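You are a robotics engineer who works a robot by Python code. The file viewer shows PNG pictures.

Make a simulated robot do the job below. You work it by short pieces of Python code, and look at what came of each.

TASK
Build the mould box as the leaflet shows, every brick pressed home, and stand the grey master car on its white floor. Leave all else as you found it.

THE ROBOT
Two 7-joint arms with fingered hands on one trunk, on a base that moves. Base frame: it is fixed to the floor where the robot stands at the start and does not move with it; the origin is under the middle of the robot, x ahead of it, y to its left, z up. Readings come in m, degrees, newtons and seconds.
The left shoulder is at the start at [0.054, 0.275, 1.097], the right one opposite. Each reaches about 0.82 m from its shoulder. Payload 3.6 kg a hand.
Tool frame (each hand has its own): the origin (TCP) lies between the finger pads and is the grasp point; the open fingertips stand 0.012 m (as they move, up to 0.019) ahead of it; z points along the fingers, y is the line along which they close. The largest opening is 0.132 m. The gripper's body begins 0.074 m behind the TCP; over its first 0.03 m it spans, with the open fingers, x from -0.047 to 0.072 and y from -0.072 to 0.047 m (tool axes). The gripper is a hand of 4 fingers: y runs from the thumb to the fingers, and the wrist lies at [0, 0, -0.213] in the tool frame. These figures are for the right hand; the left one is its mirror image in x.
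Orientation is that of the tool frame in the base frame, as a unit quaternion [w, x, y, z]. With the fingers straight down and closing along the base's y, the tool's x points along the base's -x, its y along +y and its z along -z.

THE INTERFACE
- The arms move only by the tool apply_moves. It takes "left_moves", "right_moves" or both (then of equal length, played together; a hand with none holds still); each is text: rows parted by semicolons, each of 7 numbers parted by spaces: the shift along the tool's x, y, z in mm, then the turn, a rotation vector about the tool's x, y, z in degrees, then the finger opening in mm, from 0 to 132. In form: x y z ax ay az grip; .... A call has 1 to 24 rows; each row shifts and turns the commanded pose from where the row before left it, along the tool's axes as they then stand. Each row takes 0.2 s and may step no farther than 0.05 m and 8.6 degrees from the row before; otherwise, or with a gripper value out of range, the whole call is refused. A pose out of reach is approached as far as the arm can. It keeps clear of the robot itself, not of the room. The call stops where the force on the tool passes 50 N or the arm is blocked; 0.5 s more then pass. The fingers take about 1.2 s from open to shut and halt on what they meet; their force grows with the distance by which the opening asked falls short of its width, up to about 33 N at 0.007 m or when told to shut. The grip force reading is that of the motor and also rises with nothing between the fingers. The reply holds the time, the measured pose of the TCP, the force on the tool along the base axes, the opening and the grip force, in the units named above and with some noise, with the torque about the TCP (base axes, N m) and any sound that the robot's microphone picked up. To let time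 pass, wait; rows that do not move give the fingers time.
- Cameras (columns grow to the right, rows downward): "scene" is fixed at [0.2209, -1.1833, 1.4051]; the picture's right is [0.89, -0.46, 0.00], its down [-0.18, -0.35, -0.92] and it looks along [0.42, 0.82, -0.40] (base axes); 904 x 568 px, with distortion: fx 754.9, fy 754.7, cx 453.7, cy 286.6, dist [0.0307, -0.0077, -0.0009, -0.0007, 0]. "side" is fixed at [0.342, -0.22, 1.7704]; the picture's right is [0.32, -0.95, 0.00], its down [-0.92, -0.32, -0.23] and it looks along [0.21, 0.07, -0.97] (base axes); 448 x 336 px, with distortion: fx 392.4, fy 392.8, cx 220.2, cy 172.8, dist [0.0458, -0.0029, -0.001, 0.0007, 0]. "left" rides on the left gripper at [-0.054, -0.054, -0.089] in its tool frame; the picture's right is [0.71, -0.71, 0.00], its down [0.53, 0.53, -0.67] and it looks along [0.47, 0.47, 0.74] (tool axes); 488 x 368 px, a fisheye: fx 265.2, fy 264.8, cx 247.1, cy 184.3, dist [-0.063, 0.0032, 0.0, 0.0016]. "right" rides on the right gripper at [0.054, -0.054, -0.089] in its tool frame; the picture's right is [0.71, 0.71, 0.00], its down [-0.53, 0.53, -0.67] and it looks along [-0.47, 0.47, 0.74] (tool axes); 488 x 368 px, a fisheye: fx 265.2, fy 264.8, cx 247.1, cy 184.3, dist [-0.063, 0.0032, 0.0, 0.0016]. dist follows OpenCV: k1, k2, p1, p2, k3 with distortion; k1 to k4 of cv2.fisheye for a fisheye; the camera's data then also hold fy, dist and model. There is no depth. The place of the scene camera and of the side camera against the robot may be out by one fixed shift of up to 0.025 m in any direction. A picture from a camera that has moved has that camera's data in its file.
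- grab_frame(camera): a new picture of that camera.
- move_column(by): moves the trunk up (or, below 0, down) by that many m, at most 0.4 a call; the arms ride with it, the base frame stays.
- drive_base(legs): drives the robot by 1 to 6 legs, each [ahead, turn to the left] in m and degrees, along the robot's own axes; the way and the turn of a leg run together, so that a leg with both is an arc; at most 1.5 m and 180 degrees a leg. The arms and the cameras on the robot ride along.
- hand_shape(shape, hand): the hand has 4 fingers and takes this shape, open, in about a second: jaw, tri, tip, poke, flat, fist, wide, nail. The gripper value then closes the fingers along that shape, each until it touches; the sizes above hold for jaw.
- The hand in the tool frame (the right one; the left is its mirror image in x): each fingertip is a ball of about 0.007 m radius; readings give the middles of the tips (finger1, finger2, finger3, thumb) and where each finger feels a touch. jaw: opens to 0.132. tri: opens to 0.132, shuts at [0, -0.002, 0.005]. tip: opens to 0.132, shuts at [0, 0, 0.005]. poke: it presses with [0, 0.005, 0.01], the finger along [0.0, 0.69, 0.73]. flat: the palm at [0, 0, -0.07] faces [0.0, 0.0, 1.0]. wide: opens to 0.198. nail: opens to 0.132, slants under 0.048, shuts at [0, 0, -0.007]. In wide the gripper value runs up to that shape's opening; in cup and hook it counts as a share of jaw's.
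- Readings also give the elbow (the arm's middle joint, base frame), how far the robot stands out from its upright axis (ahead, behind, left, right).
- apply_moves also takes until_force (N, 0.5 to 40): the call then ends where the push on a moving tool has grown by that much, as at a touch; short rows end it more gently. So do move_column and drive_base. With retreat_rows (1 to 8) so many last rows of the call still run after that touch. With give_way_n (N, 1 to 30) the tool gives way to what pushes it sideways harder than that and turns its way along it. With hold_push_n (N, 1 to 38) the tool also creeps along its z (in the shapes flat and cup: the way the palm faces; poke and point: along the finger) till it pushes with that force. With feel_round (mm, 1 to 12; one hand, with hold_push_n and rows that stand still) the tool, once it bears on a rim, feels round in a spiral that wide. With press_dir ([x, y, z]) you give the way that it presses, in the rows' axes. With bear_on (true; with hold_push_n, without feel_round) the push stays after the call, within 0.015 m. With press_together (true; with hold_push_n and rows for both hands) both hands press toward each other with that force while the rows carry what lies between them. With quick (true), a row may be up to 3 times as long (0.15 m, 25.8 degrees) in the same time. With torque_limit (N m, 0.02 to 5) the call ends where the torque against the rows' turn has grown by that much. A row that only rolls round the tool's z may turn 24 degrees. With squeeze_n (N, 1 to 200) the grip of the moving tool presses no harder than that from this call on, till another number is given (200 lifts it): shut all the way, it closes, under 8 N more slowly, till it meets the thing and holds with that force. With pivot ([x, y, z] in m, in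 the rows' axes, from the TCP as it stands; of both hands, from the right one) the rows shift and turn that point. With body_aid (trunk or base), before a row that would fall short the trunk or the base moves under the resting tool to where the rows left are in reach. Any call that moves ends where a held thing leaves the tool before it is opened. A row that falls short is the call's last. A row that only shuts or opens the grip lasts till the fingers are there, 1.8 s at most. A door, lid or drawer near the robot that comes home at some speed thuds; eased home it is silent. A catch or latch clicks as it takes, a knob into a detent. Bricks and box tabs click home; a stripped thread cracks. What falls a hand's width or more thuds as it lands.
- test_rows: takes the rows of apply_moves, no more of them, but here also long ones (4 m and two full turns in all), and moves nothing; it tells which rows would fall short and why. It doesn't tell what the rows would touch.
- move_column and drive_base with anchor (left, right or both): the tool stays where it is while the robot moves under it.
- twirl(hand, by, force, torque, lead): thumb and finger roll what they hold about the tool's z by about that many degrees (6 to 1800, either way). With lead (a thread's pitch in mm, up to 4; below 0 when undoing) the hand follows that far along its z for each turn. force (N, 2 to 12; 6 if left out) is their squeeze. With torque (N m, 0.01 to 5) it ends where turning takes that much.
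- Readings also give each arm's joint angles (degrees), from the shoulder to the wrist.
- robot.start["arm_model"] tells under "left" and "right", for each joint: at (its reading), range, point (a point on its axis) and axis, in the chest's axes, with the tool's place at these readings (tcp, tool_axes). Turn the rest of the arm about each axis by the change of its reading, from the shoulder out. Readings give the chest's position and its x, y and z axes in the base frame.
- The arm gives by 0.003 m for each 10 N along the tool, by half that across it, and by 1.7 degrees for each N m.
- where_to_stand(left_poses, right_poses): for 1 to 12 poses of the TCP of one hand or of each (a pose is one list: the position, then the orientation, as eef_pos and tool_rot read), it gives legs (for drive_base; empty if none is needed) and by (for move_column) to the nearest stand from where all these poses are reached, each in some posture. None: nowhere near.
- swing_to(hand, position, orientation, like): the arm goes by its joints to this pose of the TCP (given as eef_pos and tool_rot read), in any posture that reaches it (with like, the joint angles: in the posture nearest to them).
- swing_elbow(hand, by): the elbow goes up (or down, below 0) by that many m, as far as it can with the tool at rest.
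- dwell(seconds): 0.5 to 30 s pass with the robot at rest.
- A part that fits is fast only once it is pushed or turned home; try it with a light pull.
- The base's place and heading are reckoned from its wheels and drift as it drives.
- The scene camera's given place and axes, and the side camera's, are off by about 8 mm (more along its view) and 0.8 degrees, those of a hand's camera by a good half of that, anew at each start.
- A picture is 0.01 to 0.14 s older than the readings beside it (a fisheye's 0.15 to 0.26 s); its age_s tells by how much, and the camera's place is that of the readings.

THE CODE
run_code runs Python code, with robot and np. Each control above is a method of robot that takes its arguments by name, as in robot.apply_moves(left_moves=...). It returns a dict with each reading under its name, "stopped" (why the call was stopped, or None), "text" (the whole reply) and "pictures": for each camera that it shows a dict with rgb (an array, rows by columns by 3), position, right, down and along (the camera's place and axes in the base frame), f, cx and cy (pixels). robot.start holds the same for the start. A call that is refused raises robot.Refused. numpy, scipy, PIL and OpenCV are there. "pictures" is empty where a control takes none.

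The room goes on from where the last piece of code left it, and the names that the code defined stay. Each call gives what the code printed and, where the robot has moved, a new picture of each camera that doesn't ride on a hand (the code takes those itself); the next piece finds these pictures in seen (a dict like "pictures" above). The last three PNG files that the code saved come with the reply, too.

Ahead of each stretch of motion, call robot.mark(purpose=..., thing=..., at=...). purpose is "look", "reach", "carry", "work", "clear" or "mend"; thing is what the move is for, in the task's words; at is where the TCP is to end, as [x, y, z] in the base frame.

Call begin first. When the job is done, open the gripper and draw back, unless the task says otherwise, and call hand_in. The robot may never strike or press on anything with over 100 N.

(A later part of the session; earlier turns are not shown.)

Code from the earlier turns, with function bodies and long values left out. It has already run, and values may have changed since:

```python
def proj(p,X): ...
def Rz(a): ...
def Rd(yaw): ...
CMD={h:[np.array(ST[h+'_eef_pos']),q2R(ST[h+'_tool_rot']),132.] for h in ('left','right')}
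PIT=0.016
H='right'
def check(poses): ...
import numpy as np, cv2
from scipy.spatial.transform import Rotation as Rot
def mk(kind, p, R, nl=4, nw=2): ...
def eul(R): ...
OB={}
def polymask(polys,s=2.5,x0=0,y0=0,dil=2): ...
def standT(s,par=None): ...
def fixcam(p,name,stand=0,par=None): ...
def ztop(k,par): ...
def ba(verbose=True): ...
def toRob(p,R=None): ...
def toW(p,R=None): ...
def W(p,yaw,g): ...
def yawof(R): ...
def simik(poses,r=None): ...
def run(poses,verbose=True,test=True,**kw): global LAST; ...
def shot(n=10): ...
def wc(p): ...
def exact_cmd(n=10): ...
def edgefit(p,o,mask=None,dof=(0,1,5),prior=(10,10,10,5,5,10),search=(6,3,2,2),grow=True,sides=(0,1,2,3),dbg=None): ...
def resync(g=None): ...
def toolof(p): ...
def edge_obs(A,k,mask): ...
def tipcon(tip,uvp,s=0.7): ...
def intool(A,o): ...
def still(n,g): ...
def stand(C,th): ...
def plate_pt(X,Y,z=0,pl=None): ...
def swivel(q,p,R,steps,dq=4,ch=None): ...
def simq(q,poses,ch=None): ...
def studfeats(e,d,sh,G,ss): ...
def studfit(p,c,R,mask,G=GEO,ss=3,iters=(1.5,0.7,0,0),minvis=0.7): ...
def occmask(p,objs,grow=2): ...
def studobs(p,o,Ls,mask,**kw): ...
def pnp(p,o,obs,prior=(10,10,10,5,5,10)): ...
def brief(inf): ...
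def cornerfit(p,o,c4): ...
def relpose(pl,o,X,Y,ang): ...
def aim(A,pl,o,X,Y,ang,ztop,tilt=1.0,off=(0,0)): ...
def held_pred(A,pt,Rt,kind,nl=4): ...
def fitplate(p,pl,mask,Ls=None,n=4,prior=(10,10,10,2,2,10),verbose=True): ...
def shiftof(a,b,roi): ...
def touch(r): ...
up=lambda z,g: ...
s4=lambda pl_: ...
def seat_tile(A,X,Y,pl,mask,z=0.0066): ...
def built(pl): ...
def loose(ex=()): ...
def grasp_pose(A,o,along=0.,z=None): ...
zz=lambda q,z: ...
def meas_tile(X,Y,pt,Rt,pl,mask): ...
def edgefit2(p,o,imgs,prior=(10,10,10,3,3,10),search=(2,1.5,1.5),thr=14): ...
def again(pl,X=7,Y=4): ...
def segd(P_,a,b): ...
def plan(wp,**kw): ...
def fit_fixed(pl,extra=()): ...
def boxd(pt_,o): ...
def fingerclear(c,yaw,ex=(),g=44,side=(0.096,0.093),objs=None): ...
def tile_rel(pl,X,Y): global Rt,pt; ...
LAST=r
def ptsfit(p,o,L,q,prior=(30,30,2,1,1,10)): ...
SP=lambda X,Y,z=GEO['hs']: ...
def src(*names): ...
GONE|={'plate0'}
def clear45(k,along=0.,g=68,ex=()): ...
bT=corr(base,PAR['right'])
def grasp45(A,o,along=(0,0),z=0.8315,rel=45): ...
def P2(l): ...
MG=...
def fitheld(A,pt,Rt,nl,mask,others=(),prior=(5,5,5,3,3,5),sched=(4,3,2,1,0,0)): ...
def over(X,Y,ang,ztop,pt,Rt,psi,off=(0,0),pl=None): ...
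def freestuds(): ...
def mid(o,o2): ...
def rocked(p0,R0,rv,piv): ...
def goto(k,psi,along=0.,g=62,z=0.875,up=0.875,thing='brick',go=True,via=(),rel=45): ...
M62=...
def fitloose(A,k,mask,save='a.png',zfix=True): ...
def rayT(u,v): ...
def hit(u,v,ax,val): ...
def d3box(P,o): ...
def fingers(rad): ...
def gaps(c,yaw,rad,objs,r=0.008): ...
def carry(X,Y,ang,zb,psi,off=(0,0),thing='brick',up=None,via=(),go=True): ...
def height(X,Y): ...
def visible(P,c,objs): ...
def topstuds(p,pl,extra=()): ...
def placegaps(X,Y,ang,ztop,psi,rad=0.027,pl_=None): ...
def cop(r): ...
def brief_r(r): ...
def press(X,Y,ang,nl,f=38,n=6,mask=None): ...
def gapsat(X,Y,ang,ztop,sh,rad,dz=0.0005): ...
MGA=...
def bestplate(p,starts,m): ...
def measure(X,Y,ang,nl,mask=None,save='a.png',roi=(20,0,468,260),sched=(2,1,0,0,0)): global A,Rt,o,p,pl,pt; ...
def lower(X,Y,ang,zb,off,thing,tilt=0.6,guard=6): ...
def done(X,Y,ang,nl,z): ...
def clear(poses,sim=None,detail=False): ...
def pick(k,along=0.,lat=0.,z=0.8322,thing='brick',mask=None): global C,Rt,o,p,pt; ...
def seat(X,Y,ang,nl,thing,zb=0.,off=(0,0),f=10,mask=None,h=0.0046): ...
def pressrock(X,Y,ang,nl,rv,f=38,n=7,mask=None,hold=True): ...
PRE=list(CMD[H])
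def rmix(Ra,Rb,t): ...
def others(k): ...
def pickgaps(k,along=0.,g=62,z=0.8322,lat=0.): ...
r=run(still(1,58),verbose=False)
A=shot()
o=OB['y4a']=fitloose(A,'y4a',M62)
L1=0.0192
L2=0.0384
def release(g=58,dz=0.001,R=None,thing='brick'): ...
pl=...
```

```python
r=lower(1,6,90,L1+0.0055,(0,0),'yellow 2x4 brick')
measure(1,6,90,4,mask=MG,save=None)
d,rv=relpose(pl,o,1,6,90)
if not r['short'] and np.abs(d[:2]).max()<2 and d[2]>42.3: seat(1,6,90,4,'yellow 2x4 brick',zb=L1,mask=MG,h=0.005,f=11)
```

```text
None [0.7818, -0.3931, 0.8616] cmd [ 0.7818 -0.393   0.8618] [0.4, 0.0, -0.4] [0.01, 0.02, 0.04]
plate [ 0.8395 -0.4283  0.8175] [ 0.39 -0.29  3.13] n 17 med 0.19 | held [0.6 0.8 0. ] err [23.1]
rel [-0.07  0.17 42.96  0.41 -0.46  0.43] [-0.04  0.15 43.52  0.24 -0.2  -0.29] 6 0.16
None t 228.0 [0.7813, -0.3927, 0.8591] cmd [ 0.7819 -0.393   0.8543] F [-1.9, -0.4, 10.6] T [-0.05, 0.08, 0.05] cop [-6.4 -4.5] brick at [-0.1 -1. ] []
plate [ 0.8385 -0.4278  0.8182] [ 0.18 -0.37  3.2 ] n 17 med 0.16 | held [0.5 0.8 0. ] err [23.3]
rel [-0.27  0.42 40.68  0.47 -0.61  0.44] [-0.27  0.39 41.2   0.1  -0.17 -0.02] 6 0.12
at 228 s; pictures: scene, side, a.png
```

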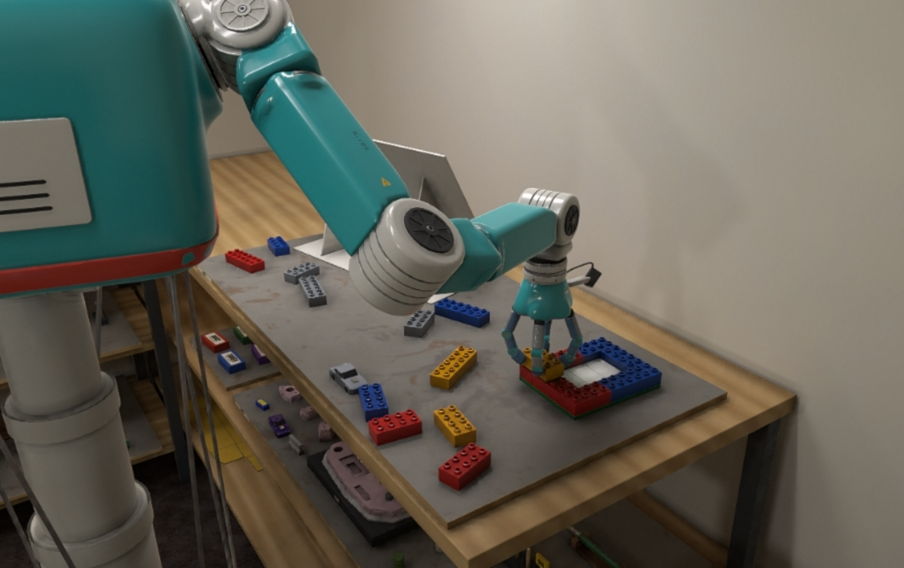

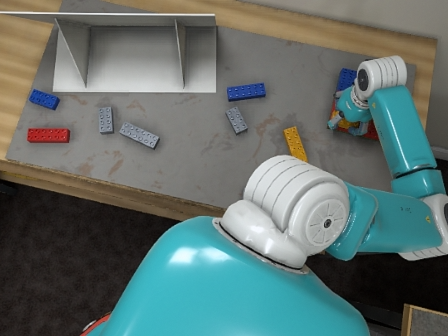

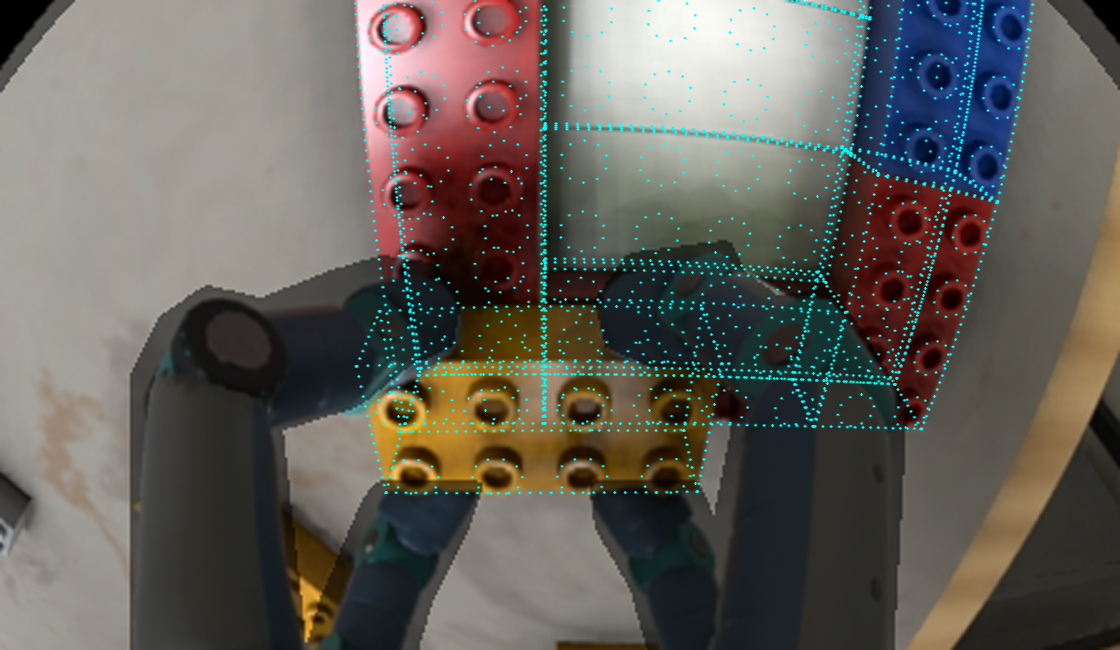

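```python
PRE=list(CMD[H])
ok=pressrock(1,6,90,4,np.array([-0.3,0.6,0]),f=35,n=6,mask=MG)
d,rv=relpose(pl,o,1,6,90)
if ok and abs(d[2]-38.4)<0.8:
    done(1,6,90,4,L2); r=release(thing='yellow 2x4 brick',R=rmix(CMD[H][1],PRE[1],0.5))
    ps=goto('g4a',90,0.,thing='grey 2x4 brick',up=0.89)
    A=shot(); o=OB['g4a']=fitloose(A,'g4a',M62,'b.png'); print(A['tcp'],A['cmd'][0],pickgaps('g4a'))
```

```text
None t 229.4 [0.7815, -0.3933, 0.8539] cmd [ 0.7819 -0.3928  0.8401] F [-4.5, -1.7, 34.3] T [-0.08, 0.18, -0.03] cop [-3.4 -1.5] brick at [-0.1 -1. ] ['heard: click']
[[0.0279, 0.0002, 0.0037], [0.0004, 0.027, 0.0042], [-0.0267, -0.0003, 0.0038], [0.0001, -0.0262, 0.0043]] ['right_touch: [[0.0261, 0.0041, 0.009], [0.0032, 0.0244, 0.0083], [-0.0253, -0.0026, 0.0077], [-0.002, -0.0238, 0.0042]]']
plate [ 0.8383 -0.4286  0.8184] [ 0.34 -0.3   3.3 ] n 17 med 0.22 | held [ 0.7  0.8 -0.9] err [23.8]
rel [-0.08  0.59 37.39 -0.15 -0.17  0.45] [ 0.13  0.55 38.11 -0.24  0.04 -0.11] 6 0.13
released None [0.7819, -0.3927, 0.8538] [0.0, -0.7, 0.7] 0.0594 [[0.0354, 0.0001, 0.0045], [0.0006, 0.0361, 0.0051], [-0.0358, -0.0003, 0.0057], [-0.0007, -0.0359, 0.0046]] [] []
10 rows; every row is in reach ; stand [(0.073, 'fore', 9), (0.08, 'hand', 9), (0.115, 'f3', 9)] ; joints [ -51.   18.   31.  105. -152.   89.  -17.] [ -20.   23.   52.  124. -127.  112.   60.] end [ -20.   19.   31.  120. -152.  110.   60.]
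{'stopped': None, 'time': 233.3, 'right_eef_pos': [0.7002, -0.1418, 0.8753], 'right_tool_rot': [0.001, 0.708, -0.706, 0.003], 'right_wrist_force': [-0.8, 0.2, 0.0], 'right_wrist_torque': [0.04, 0.0, 0.01], 'right_opening': 0.0612, 'right_grip_force': 0.0, 'right_joint angles': [-28.8, 39.6, 17.3, 119.9, -135.2, 95.8, 80.5], 'right_elbow': [0.6333, -0.4235, 1.0822], 'robot x, y, heading': [0.1718, -0.251, 81.8]}
["right joints allow a turn about the tool's z of: [120.0, -290.0]", 'stops so far: 1']
[[0.0381, -0.0004, 0.0053], [0.0002, 0.037, 0.0063], [-0.0373, 0.0002, 0.0052], [0.0001, -0.0374, 0.005]]
g4a [ 0.6971 -0.1472  0.8272] [   0.    0. -136.] shift [ 2.3 -0.2 -2. ] last [-0.09  0.13 -0.28  0.    0.   -0.03] [15.2]
[ 0.7002 -0.1418  0.8753] [ 0.7006 -0.1415  0.875 ] [('f2', 'b6a', 10.2), ('f1', 'b6a', 36.9)]
at 233 s; pictures: scene, side, a.png, b.png
```

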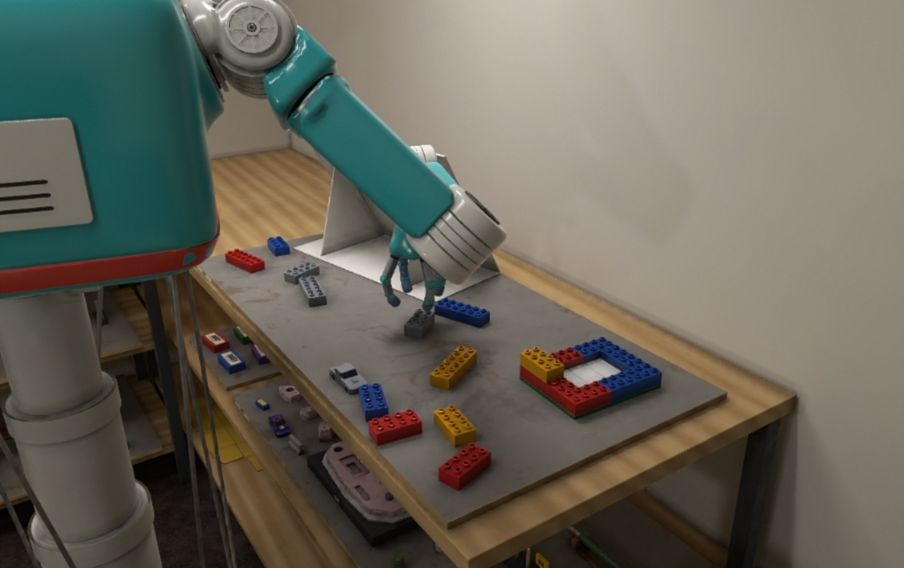

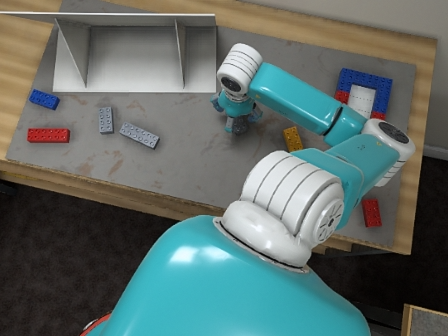

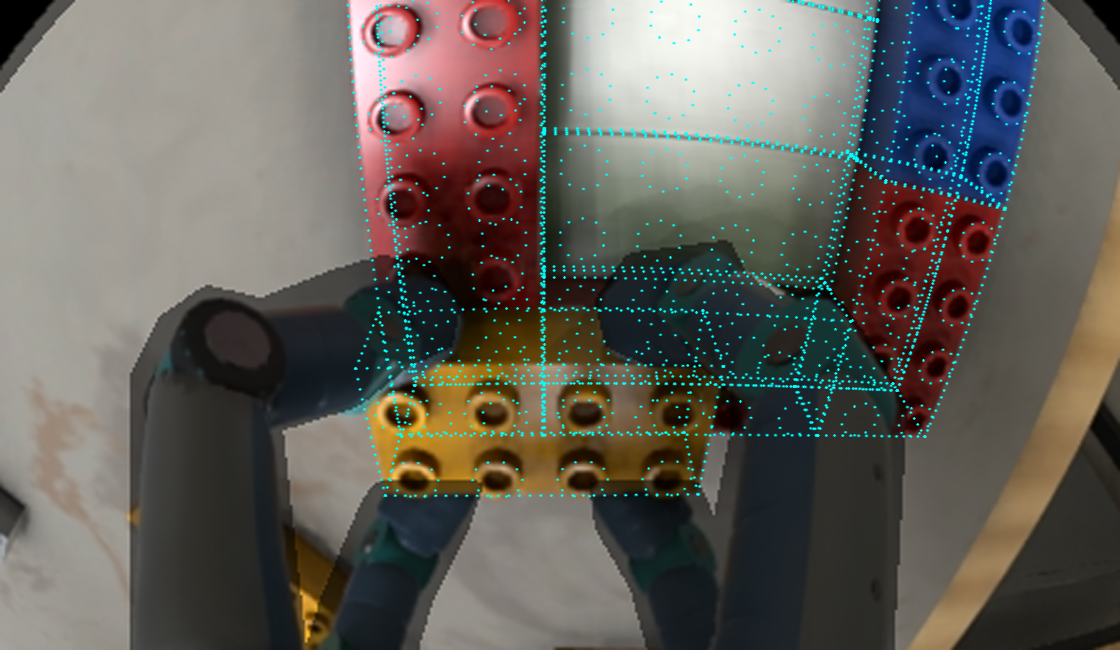

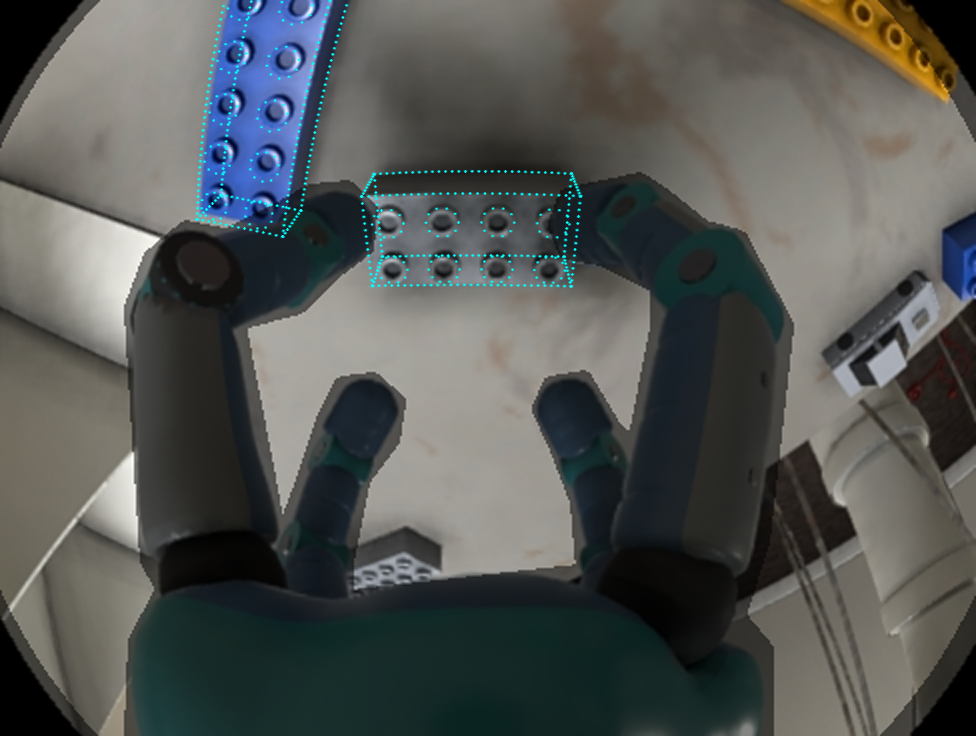

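```python
def nvis(X,Y,ang,ztop,psi,nl=4,mask=None):
    pl_=OB['plate']; R=Rd(psi); c=plate_pt(X,Y,ztop,pl_); cam=dict(bT); cam['position']=c+R.apply(bT['position'])
    for a in ('right','down','along'): cam[a]=R.apply(bT[a])
    h=mk('brick',c,pl_['R']*Rz(ang),nl); Ls=topstuds(cam,pl_,[h]); P=pl_['R'].apply(Ls+[0,0,.003])+pl_['p']; uv_=proj(cam,P); m=cv2.dilate((MGA if mask is None else mask).astype(np.uint8),np.ones((7,7)))>0
    ok=[(0<=u<488 and 3<=v<368 and not m[int(v),int(u)] and not(abs((l[0]/PIT+5)-X)<(nl/2 if ang==0 else 1) and abs((l[1]/PIT+4)-Y)<(1 if ang==0 else nl/2))) for (u,v),l in zip(uv_,Ls)]
    return [(float(l[0]/PIT+5),float(l[1]/PIT+4)) for l,k in zip(Ls,ok) if k]
for psi in (-42,48,138): v=nvis(9,6,90,L2+0.005,psi); print(psi,len(v),np.round(v,1).tolist())
```

```text
-42 16 [[3.5, 0.5], [3.5, 1.5], [4.5, 0.5], [4.5, 1.5], [4.5, 6.5], [4.5, 7.5], [5.5, 0.5], [5.5, 1.5], [5.5, 6.5], [5.5, 7.5], [6.5, 0.5], [6.5, 1.5], [6.5, 6.5], [6.5, 7.5], [7.5, 0.5], [7.5, 6.5]]
48 32 [[0.5, 1.5], [0.5, 2.5], [0.5, 3.5], [0.5, 4.5], [0.5, 5.5], [0.5, 6.5], [0.5, 7.5], [1.5, 1.5], [1.5, 2.5], [1.5, 3.5], [1.5, 4.5], [1.5, 5.5], [1.5, 6.5], [1.5, 7.5], [2.5, 0.5], [2.5, 1.5], [2.5, 6.5], [2.5, 7.5], [3.5, 0.5], [3.5, 1.5], [4.5, 1.5], [5.5, 1.5], [6.5, 1.5], [6.5, 6.5], [6.5, 7.5], [7.5, 1.5], [8.5, 1.5], [8.5, 2.5], [8.5, 3.5], [9.5, 1.5], [9.5, 2.5], [9.5, 3.5]]
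138 11 [[1.5, 5.5], [1.5, 6.5], [1.5, 7.5], [2.5, 6.5], [2.5, 7.5], [3.5, 6.5], [3.5, 7.5], [4.5, 6.5], [4.5, 7.5], [5.5, 6.5], [9.5, 0.5]]
at 233 s; pictures: none, as the robot has not moved
```

```python
OB['g4a']['p']=OB['g4a']['p']+np.array([0.0005,-0.0005,0])
if pick('g4a',0.,z=0.8317,thing='grey 2x4 brick',mask=MG):
    pl=OB['plate']; ps=carry(9,6,90,L1+0.012,-42,thing='grey 2x4 brick',up=0.892,go=False,via=[W([0.83,-0.25,0.892],20,0)])
```

```text
None [0.7026, -0.1423, 0.8318] [0.7, -0.9, 0.7] []
0.0455 32.7 [0.6, 0.6, 0.4] [[0.0279, 0.0005, 0.0046], [-0.0001, 0.0265, 0.0046], [-0.0273, 0.0003, 0.0047], [-0.0001, -0.025, 0.0041]] ['right_touch: [[0.0258, 0.003, 0.0083], [0.0035, 0.0252, 0.0072], [-0.0259, -0.0028, 0.0086], [-0.002, -0.024, 0.0031]]']
held [-0.2 -0.4 -0.3] [ 0.04 -0.03  0.09  0.04 -0.14 -0.09] [20.6]
21 rows; every row is in reach ; stand [(0.072, 'fore', 1), (0.079, 'hand', 3), (0.11, 'f3', 0)] ; joints [ -32.   33.   15.   73. -142.   91.   78.] [ -27.   40.   67.  121. -133.  100.  145.] end [ -27.   34.   66.   73. -142.   95.  144.] yaw -42.3
at 236 s; pictures: scene, side, a.png
```

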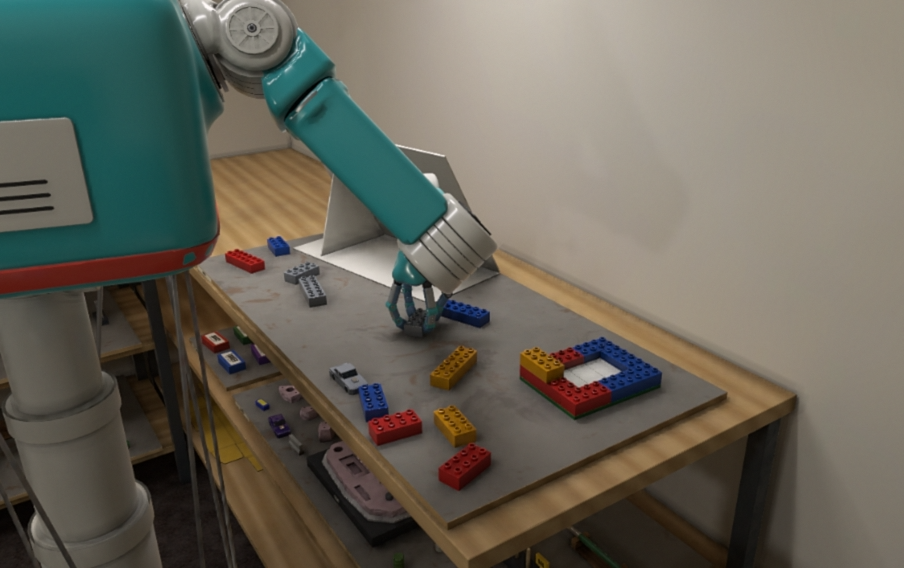

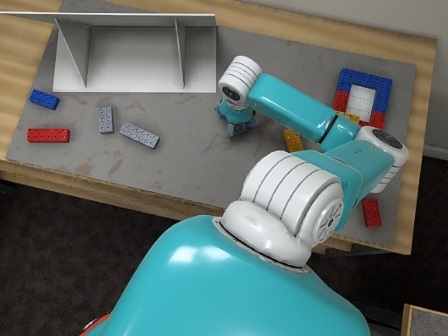

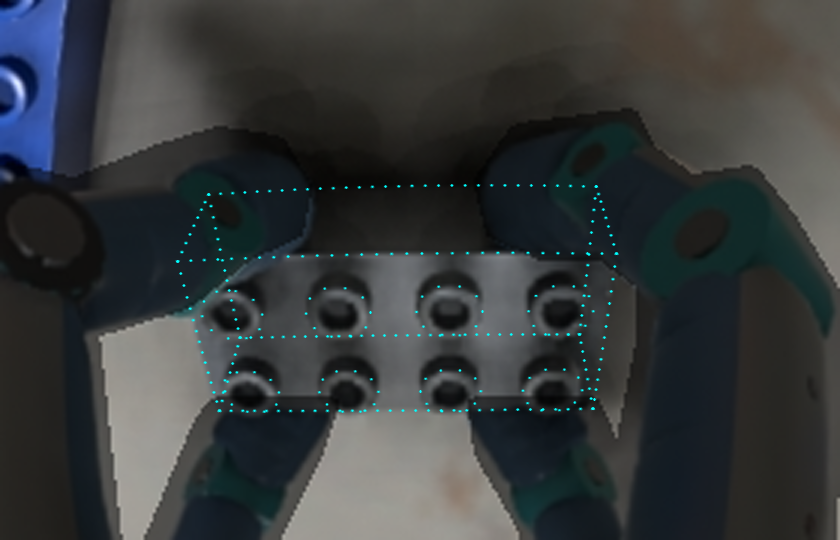

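```python
ps=carry(9,6,90,L1+0.012,-42,thing='grey 2x4 brick',up=0.892,via=[W([0.83,-0.25,0.892],20,0)])
measure(9,6,90,4,mask=MG,save='b.png',roi=(0,0,488,300))
```

```text
21 rows; every row is in reach ; stand [(0.072, 'fore', 1), (0.079, 'hand', 3), (0.11, 'f3', 0)] ; joints [ -32.   33.   15.   73. -142.   91.   78.] [ -27.   40.   67.  121. -133.  100.  145.] end [ -27.   34.   66.   73. -142.   95.  144.] yaw -42.3
{'stopped': None, 'time': 240.7, 'right_eef_pos': [0.9114, -0.3837, 0.8657], 'right_tool_rot': [0.0, 0.359, 0.933, 0.0], 'right_wrist_force': [0.1, 0.3, 0.7], 'right_wrist_torque': [0.03, 0.05, 0.02], 'right_opening': 0.0455, 'right_grip_force': 33.1, 'right_joint angles': [-30.0, 36.1, 61.8, 73.2, -136.9, 92.7, 147.1], 'right_elbow': [0.6262, -0.4415, 1.0895], 'robot x, y, heading': [0.1718, -0.251, 81.8]}
["right joints allow a turn about the tool's z of: [40.0, -330.0]", 'stops so far: 1']
[[0.0279, 0.0005, 0.0046], [-0.0001, 0.0265, 0.0046], [-0.0273, 0.0003, 0.0047], [-0.0001, -0.025, 0.0041]] ['right_touch: [[0.0265, 0.003, 0.0076], [0.0029, 0.024, 0.0075], [-0.0262, -0.0032, 0.0083], [-0.0025, -0.0241, 0.0037]]']
plate [ 0.8393 -0.4296  0.8174] [-0.09 -0.17  3.35] n 17 med 0.17 | held [-0.3 -0.2 -0.5] err [16.0]
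rel [ 0.88  1.42 49.36  1.19  1.24 -0.99] [ 0.89  1.36 50.   -0.38  2.04 -0.81] 7 0.15
at 241 s; pictures: scene, side, b.png
```

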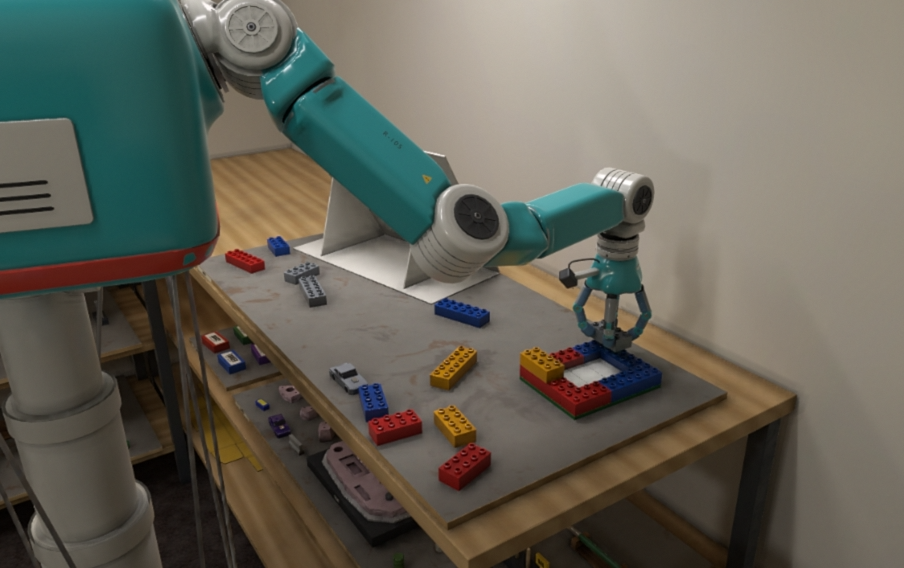

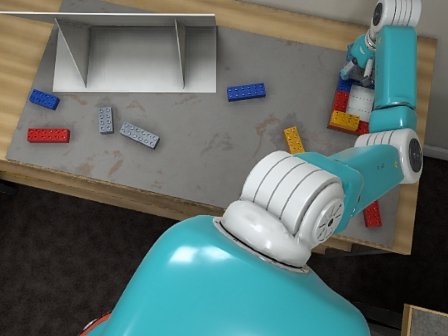

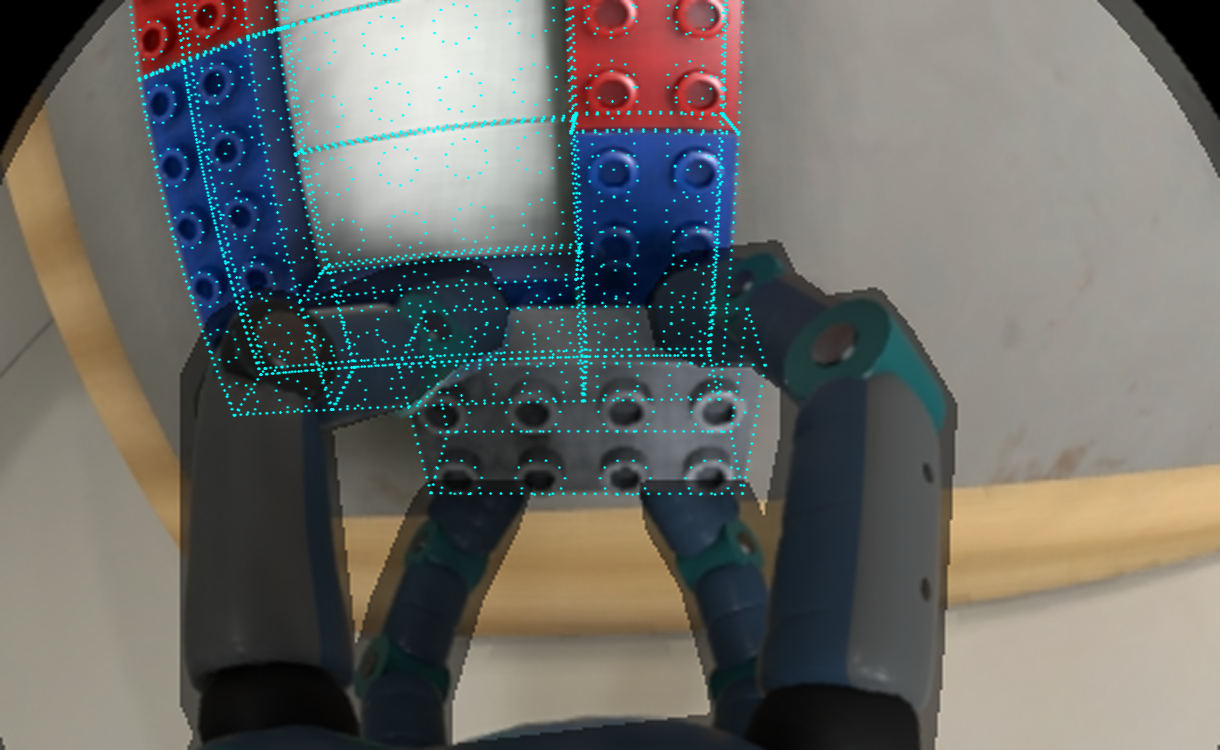

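```python
r=lower(9,6,90,L1+0.0055,(0,0),'grey 2x4 brick',tilt=0.4)
measure(9,6,90,4,mask=MG,save=None)
d,rv=relpose(pl,o,9,6,90)
if not r['short'] and np.abs(d[:2]).max()<2 and d[2]>42.0: seat(9,6,90,4,'grey 2x4 brick',zb=L1,mask=MG,h=0.005,f=11)
```

```text
None [0.91, -0.3854, 0.861] cmd [ 0.9088 -0.3858  0.8611] [0.5, 0.3, 0.6] [-0.01, 0.0, 0.02]
plate [ 0.841  -0.4292  0.8169] [-0.04 -0.34  3.28] n 16 med 0.21 | held [-0.3 -0.2 -0.5] err [16.1]
rel [-0.29 -0.07 42.61  0.56  0.92 -0.59] [-0.31 -0.12 43.27 -0.69  1.89 -0.17] 7 0.11
None t 243.8 [0.9109, -0.3854, 0.8576] cmd [ 0.9096 -0.3856  0.8529] F [-1.0, 0.3, 9.9] T [0.07, 0.03, -0.07] cop [-1.7  7.6] brick at [ 0.1 -0.3] []
plate [ 0.8394 -0.4295  0.8174] [ 0.09 -0.16  3.32] n 16 med 0.23 | held [-0.5 -0.  -0.3] err [16.2]
rel [ 0.29  0.22 40.12  0.95 -0.36 -0.18] [ 0.27  0.1  40.85 -0.57  0.31  0.04] 7 0.18
at 244 s; pictures: scene, side, a.png
```

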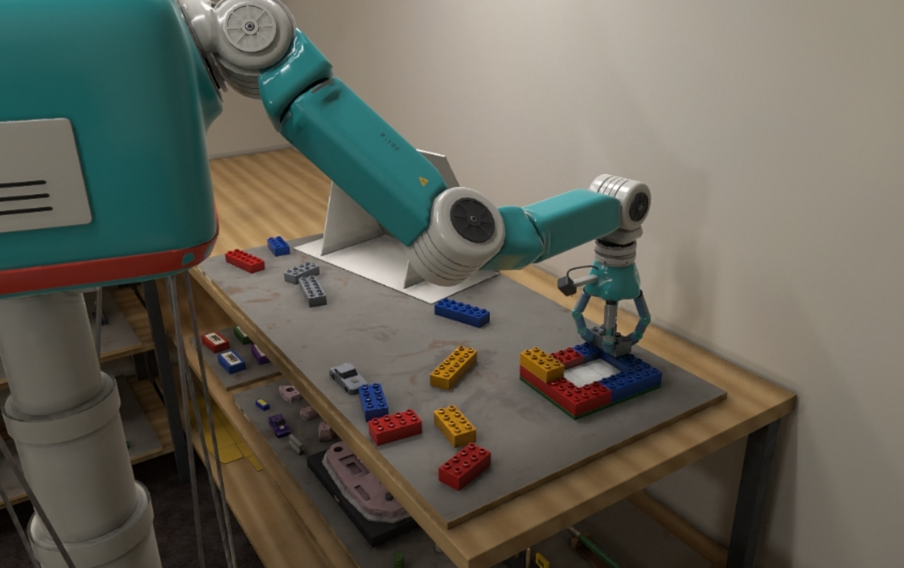

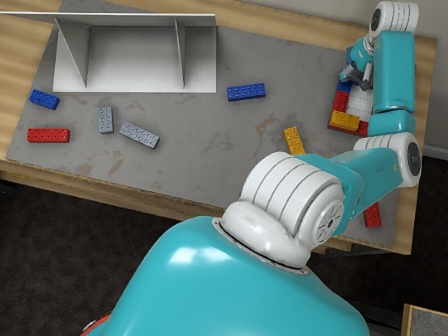

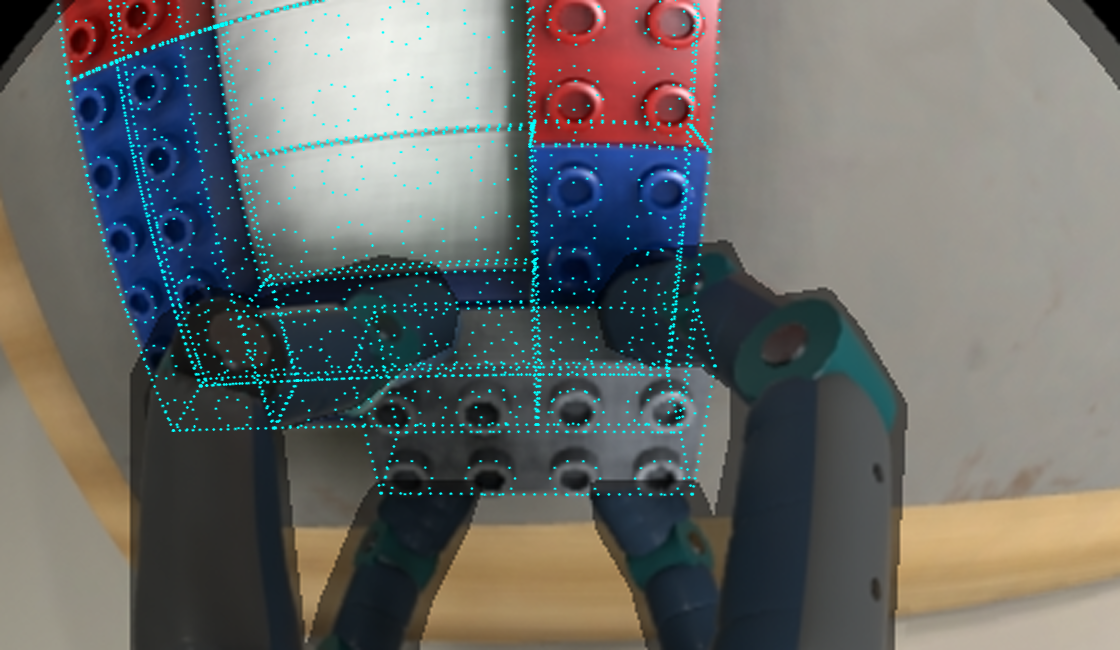

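```python
PRE=list(CMD[H])
ok=pressrock(9,6,90,4,np.array([0.3,0.5,0]),f=35,n=6,mask=MG)
d,rv=relpose(pl,o,9,6,90)
if ok and abs(d[2]-38.0)<1.0:
    done(9,6,90,4,L2); r=release(thing='grey 2x4 brick',R=rmix(CMD[H][1],PRE[1],0.5))
    for psi in (-42,48):
        for z in (L2+0.005,L2+0.022): v=nvis(5,7,0,z,psi,6); print(psi,len(v),np.round(v,1).tolist())
```

```text
None t 245.1 [0.9111, -0.3857, 0.8552] cmd [ 0.9097 -0.3856  0.837 ] F [-7.6, -1.5, 34.4] T [0.19, 0.04, -0.09] cop [2.5 6.4] brick at [ 0.3 -0.3] ['heard: click']
[[0.0279, 0.0005, 0.0046], [-0.0004, 0.0265, 0.0041], [-0.0273, 0.0003, 0.0047], [-0.0003, -0.0256, 0.0034]] ['right_touch: [[0.026, 0.0029, 0.0095], [0.0025, 0.0247, 0.0078], [-0.0261, -0.0028, 0.0075], [-0.0023, -0.0242, 0.0033]]']
plate [ 0.8408 -0.4283  0.8185] [ 0.32 -0.2   3.25] n 16 med 0.19 | held [-0.5  0.  -0.9] err [16.8]
rel [ 0.68  0.21 36.6   0.61 -0.17 -0.3 ] [ 0.23 -0.01 37.63 -0.57  0.51 -0.39] 6 0.18
released None [0.9105, -0.3857, 0.8557] [0.6, 0.5, -0.8] 0.0592 [[0.0362, 0.0001, 0.0044], [-0.0002, 0.0363, 0.0053], [-0.0354, 0.0004, 0.0053], [-0.0004, -0.0362, 0.0052]] [] []
-42 25 [[0.5, 0.5], [0.5, 1.5], [0.5, 2.5], [0.5, 4.5], [0.5, 5.5], [0.5, 6.5], [0.5, 7.5], [1.5, 0.5], [1.5, 1.5], [1.5, 2.5], [1.5, 4.5], [1.5, 5.5], [1.5, 6.5], [1.5, 7.5], [2.5, 0.5], [2.5, 1.5], [3.5, 0.5], [3.5, 1.5], [4.5, 0.5], [8.5, 5.5], [8.5, 6.5], [8.5, 7.5], [9.5, 5.5], [9.5, 6.5], [9.5, 7.5]]
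-42 20 [[0.5, 0.5], [0.5, 1.5], [0.5, 2.5], [0.5, 4.5], [0.5, 5.5], [0.5, 6.5], [0.5, 7.5], [1.5, 0.5], [1.5, 1.5], [1.5, 2.5], [1.5, 4.5], [1.5, 5.5], [1.5, 6.5], [1.5, 7.5], [2.5, 0.5], [2.5, 1.5], [3.5, 0.5], [3.5, 1.5], [8.5, 2.5], [9.5, 2.5]]
48 14 [[0.5, 2.5], [0.5, 3.5], [0.5, 4.5], [0.5, 5.5], [1.5, 2.5], [1.5, 3.5], [1.5, 4.5], [8.5, 2.5], [8.5, 3.5], [8.5, 4.5], [9.5, 1.5], [9.5, 2.5], [9.5, 3.5], [9.5, 4.5]]
48 15 [[0.5, 2.5], [0.5, 3.5], [0.5, 4.5], [0.5, 5.5], [1.5, 2.5], [1.5, 3.5], [1.5, 4.5], [1.5, 5.5], [8.5, 2.5], [8.5, 3.5], [8.5, 4.5], [8.5, 5.5], [9.5, 2.5], [9.5, 3.5], [9.5, 4.5]]
at 247 s; pictures: scene, side, a.png
```

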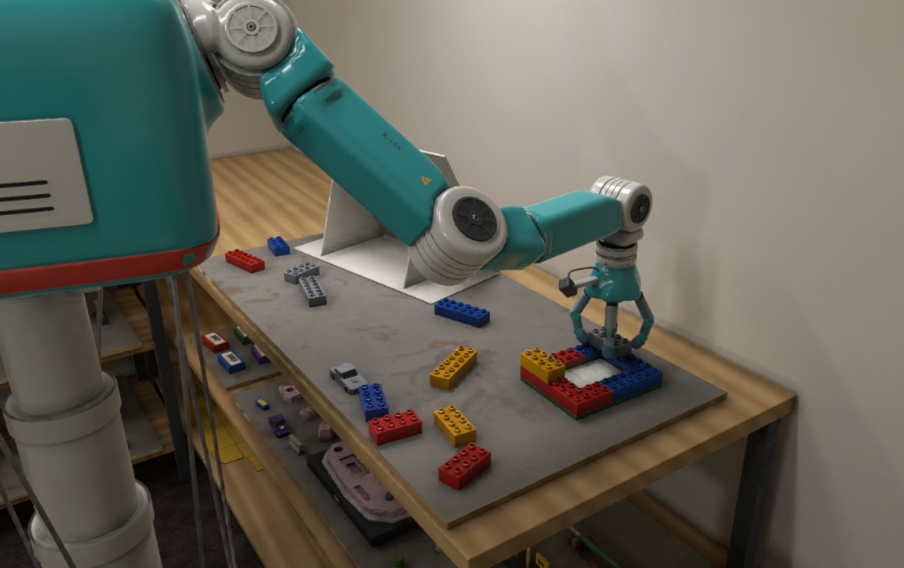

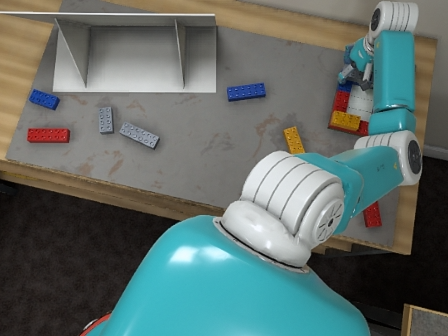

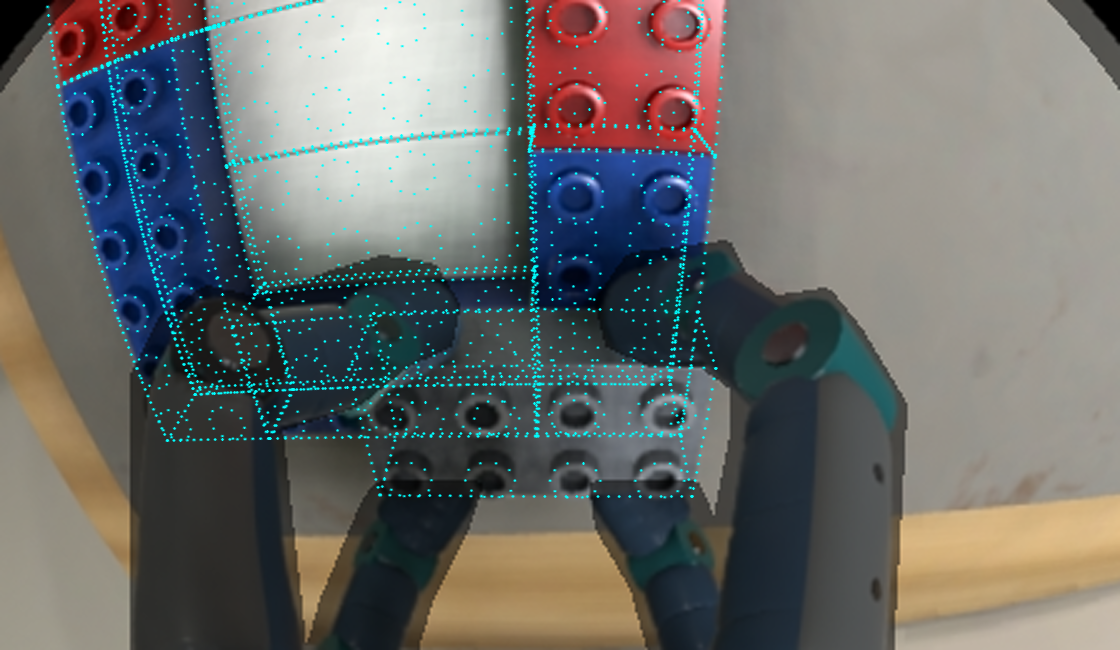

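```python
ps=goto('y6',-9,0.,thing='yellow 2x6 brick',up=0.895,go=False)
q,R,_=W(zz(OB['y6']['p'],0.8317),-9.5,62); print(check(ps+[(q,R,62)]))
if check(ps+[(q,R,62)])=='every row is in reach':
    ps=goto('y6',-9,0.,thing='yellow 2x6 brick',up=0.895)
    A=shot(); o=OB['y6']=fitloose(A,'y6',M62,'b.png'); print(A['tcp'],A['cmd'][0],pickgaps('y6'))
```

```text
9 rows; every row is in reach ; stand [(0.215, 'fore', 8), (0.223, 'hand', 8), (0.244, 'f2', 6)] ; joints [ -45.   10.   42.   76. -142.   93.  145.] [ -31.   36.   62.  130. -134.  102.  148.] end [ -45.   10.   42.  128. -142.   99.  145.]
every row is in reach
9 rows; every row is in reach ; stand [(0.215, 'fore', 8), (0.223, 'hand', 8), (0.244, 'f2', 6)] ; joints [ -45.   10.   42.   76. -142.   93.  145.] [ -31.   36.   62.  130. -134.  102.  148.] end [ -45.   10.   42.  128. -142.   99.  145.]
{'stopped': None, 'time': 249.0, 'right_eef_pos': [0.6867, -0.2995, 0.8741], 'right_tool_rot': [-0.002, 0.077, 0.997, 0.0], 'right_wrist_force': [-0.1, 0.8, -0.2], 'right_wrist_torque': [0.0, 0.01, 0.0], 'right_opening': 0.0615, 'right_grip_force': 0.1, 'right_joint angles': [-44.7, 10.1, 42.1, 128.2, -141.9, 99.0, 144.7], 'right_elbow': [0.4744, -0.4946, 1.0673], 'robot x, y, heading': [0.1718, -0.251, 81.8]}
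["right joints allow a turn about the tool's z of: [60.0, -350.0]", 'stops so far: 1']
[[0.0371, -0.0007, 0.0053], [-0.0001, 0.0378, 0.0053], [-0.0368, 0.0007, 0.0048], [-0.0003, -0.0372, 0.0051]]
y6 [ 0.6801 -0.3086  0.8307] [   0.    0. -145.] shift [ 2.7 -2.3  1.4] last [-0.03 -0.01  0.05  0.    0.   -0.  ] [19.0]
[ 0.6867 -0.2995  0.8741] [ 0.6854 -0.301   0.875 ] [('f2', 'B9', 48.8), ('f3', 'y4b', 65.6)]
at 249 s; pictures: scene, side, b.png
```

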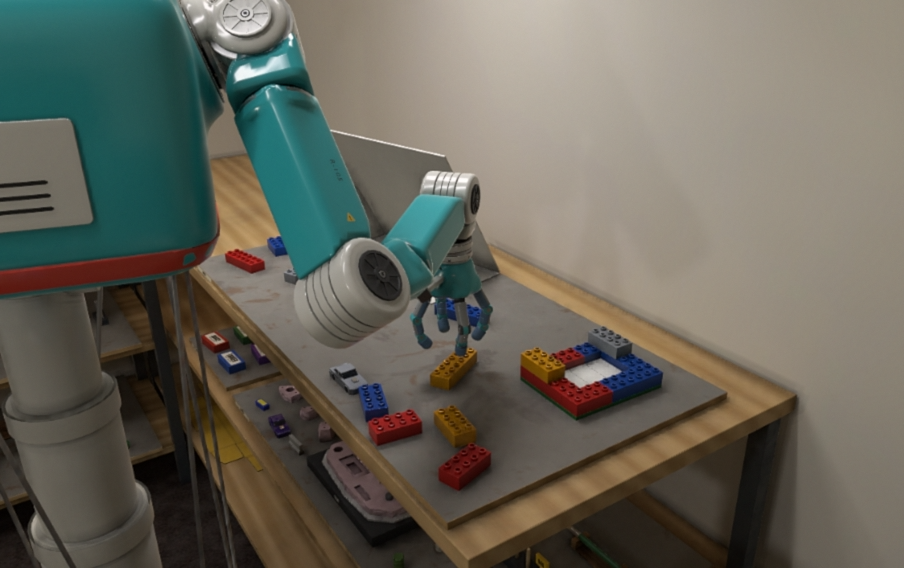

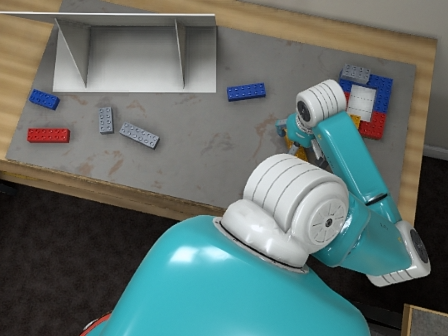

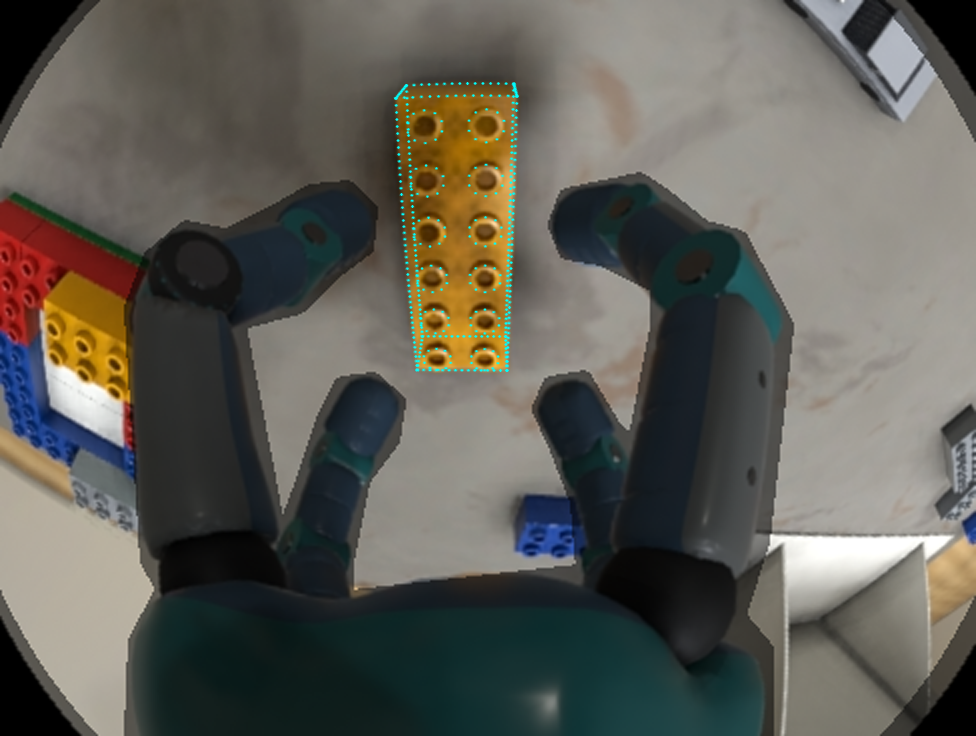

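```python
if pick('y6',0.,z=0.8317,thing='yellow 2x6 brick',mask=MGA):
    pl=OB['plate']; ps=carry(5,7,0,L2+0.009,-42,thing='yellow 2x6 brick',up=0.897)
    measure(5,7,0,6,mask=MGA,save='b.png',roi=(0,0,488,300))
```

```text
None [0.6887, -0.303, 0.8314] [0.8, 0.7, -0.1] []
0.0442 32.8 [0.8, 0.2, 0.5] [[0.0274, 0.0, 0.005], [0.0004, 0.0273, 0.0041], [-0.0267, 0.0001, 0.0049], [-0.0004, -0.0281, 0.0043]] ['right_touch: [[0.0256, -0.0028, 0.0058], [-0.0026, 0.0256, 0.0091], [-0.0254, 0.0027, 0.0095], [0.0017, -0.0241, 0.0035]]']
held [-0.4 -0.7  0.6] [-0.   -0.01  0.02 -0.07 -0.06 -0.01] [18.1]
8 rows; every row is in reach ; stand [(0.216, 'fore', 1), (0.224, 'hand', 1), (0.246, 'f2', 3)] ; joints [ -45.    9.   40.   94. -145.   95.  143.] [ -35.   26.   62.  129. -135.  102.  155.] end [ -35.   26.   62.   94. -137.   99.  154.] yaw -41.7
{'stopped': None, 'time': 253.3, 'right_eef_pos': [0.8472, -0.3727, 0.883], 'right_tool_rot': [-0.001, 0.357, 0.934, 0.0], 'right_wrist_force': [-0.9, 0.0, -0.5], 'right_wrist_torque': [-0.01, 0.0, 0.01], 'right_opening': 0.0449, 'right_grip_force': 32.6, 'right_joint angles': [-35.0, 26.2, 61.8, 94.2, -136.3, 99.1, 154.5], 'right_elbow': [0.5721, -0.4661, 1.0726], 'robot x, y, heading': [0.1718, -0.251, 81.8]}
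["right joints allow a turn about the tool's z of: [40.0, -340.0]", 'stops so far: 1']
[[0.0259, -0.0006, 0.0042], [-0.0001, 0.0272, 0.004], [-0.0267, 0.0001, 0.0049], [-0.0001, -0.026, 0.0039]] ['right_touch: [[0.0243, -0.0028, 0.0058], [-0.0014, 0.0252, 0.0066], [-0.0245, 0.0031, 0.0105], [0.0015, -0.0257, 0.0036]]']
plate [ 0.8412 -0.4318  0.8154] [ 0.   -0.2   3.08] n 21 med 0.11 | held [-1.1 -0.1 -0.5] err [23.9]
rel [ 2.19  3.23 67.63  0.34  1.21 -0.15] [ 1.96  3.2  68.49 -0.01  1.09 -0.27] 12 0.15
at 253 s; pictures: scene, side, a.png, b.png
```

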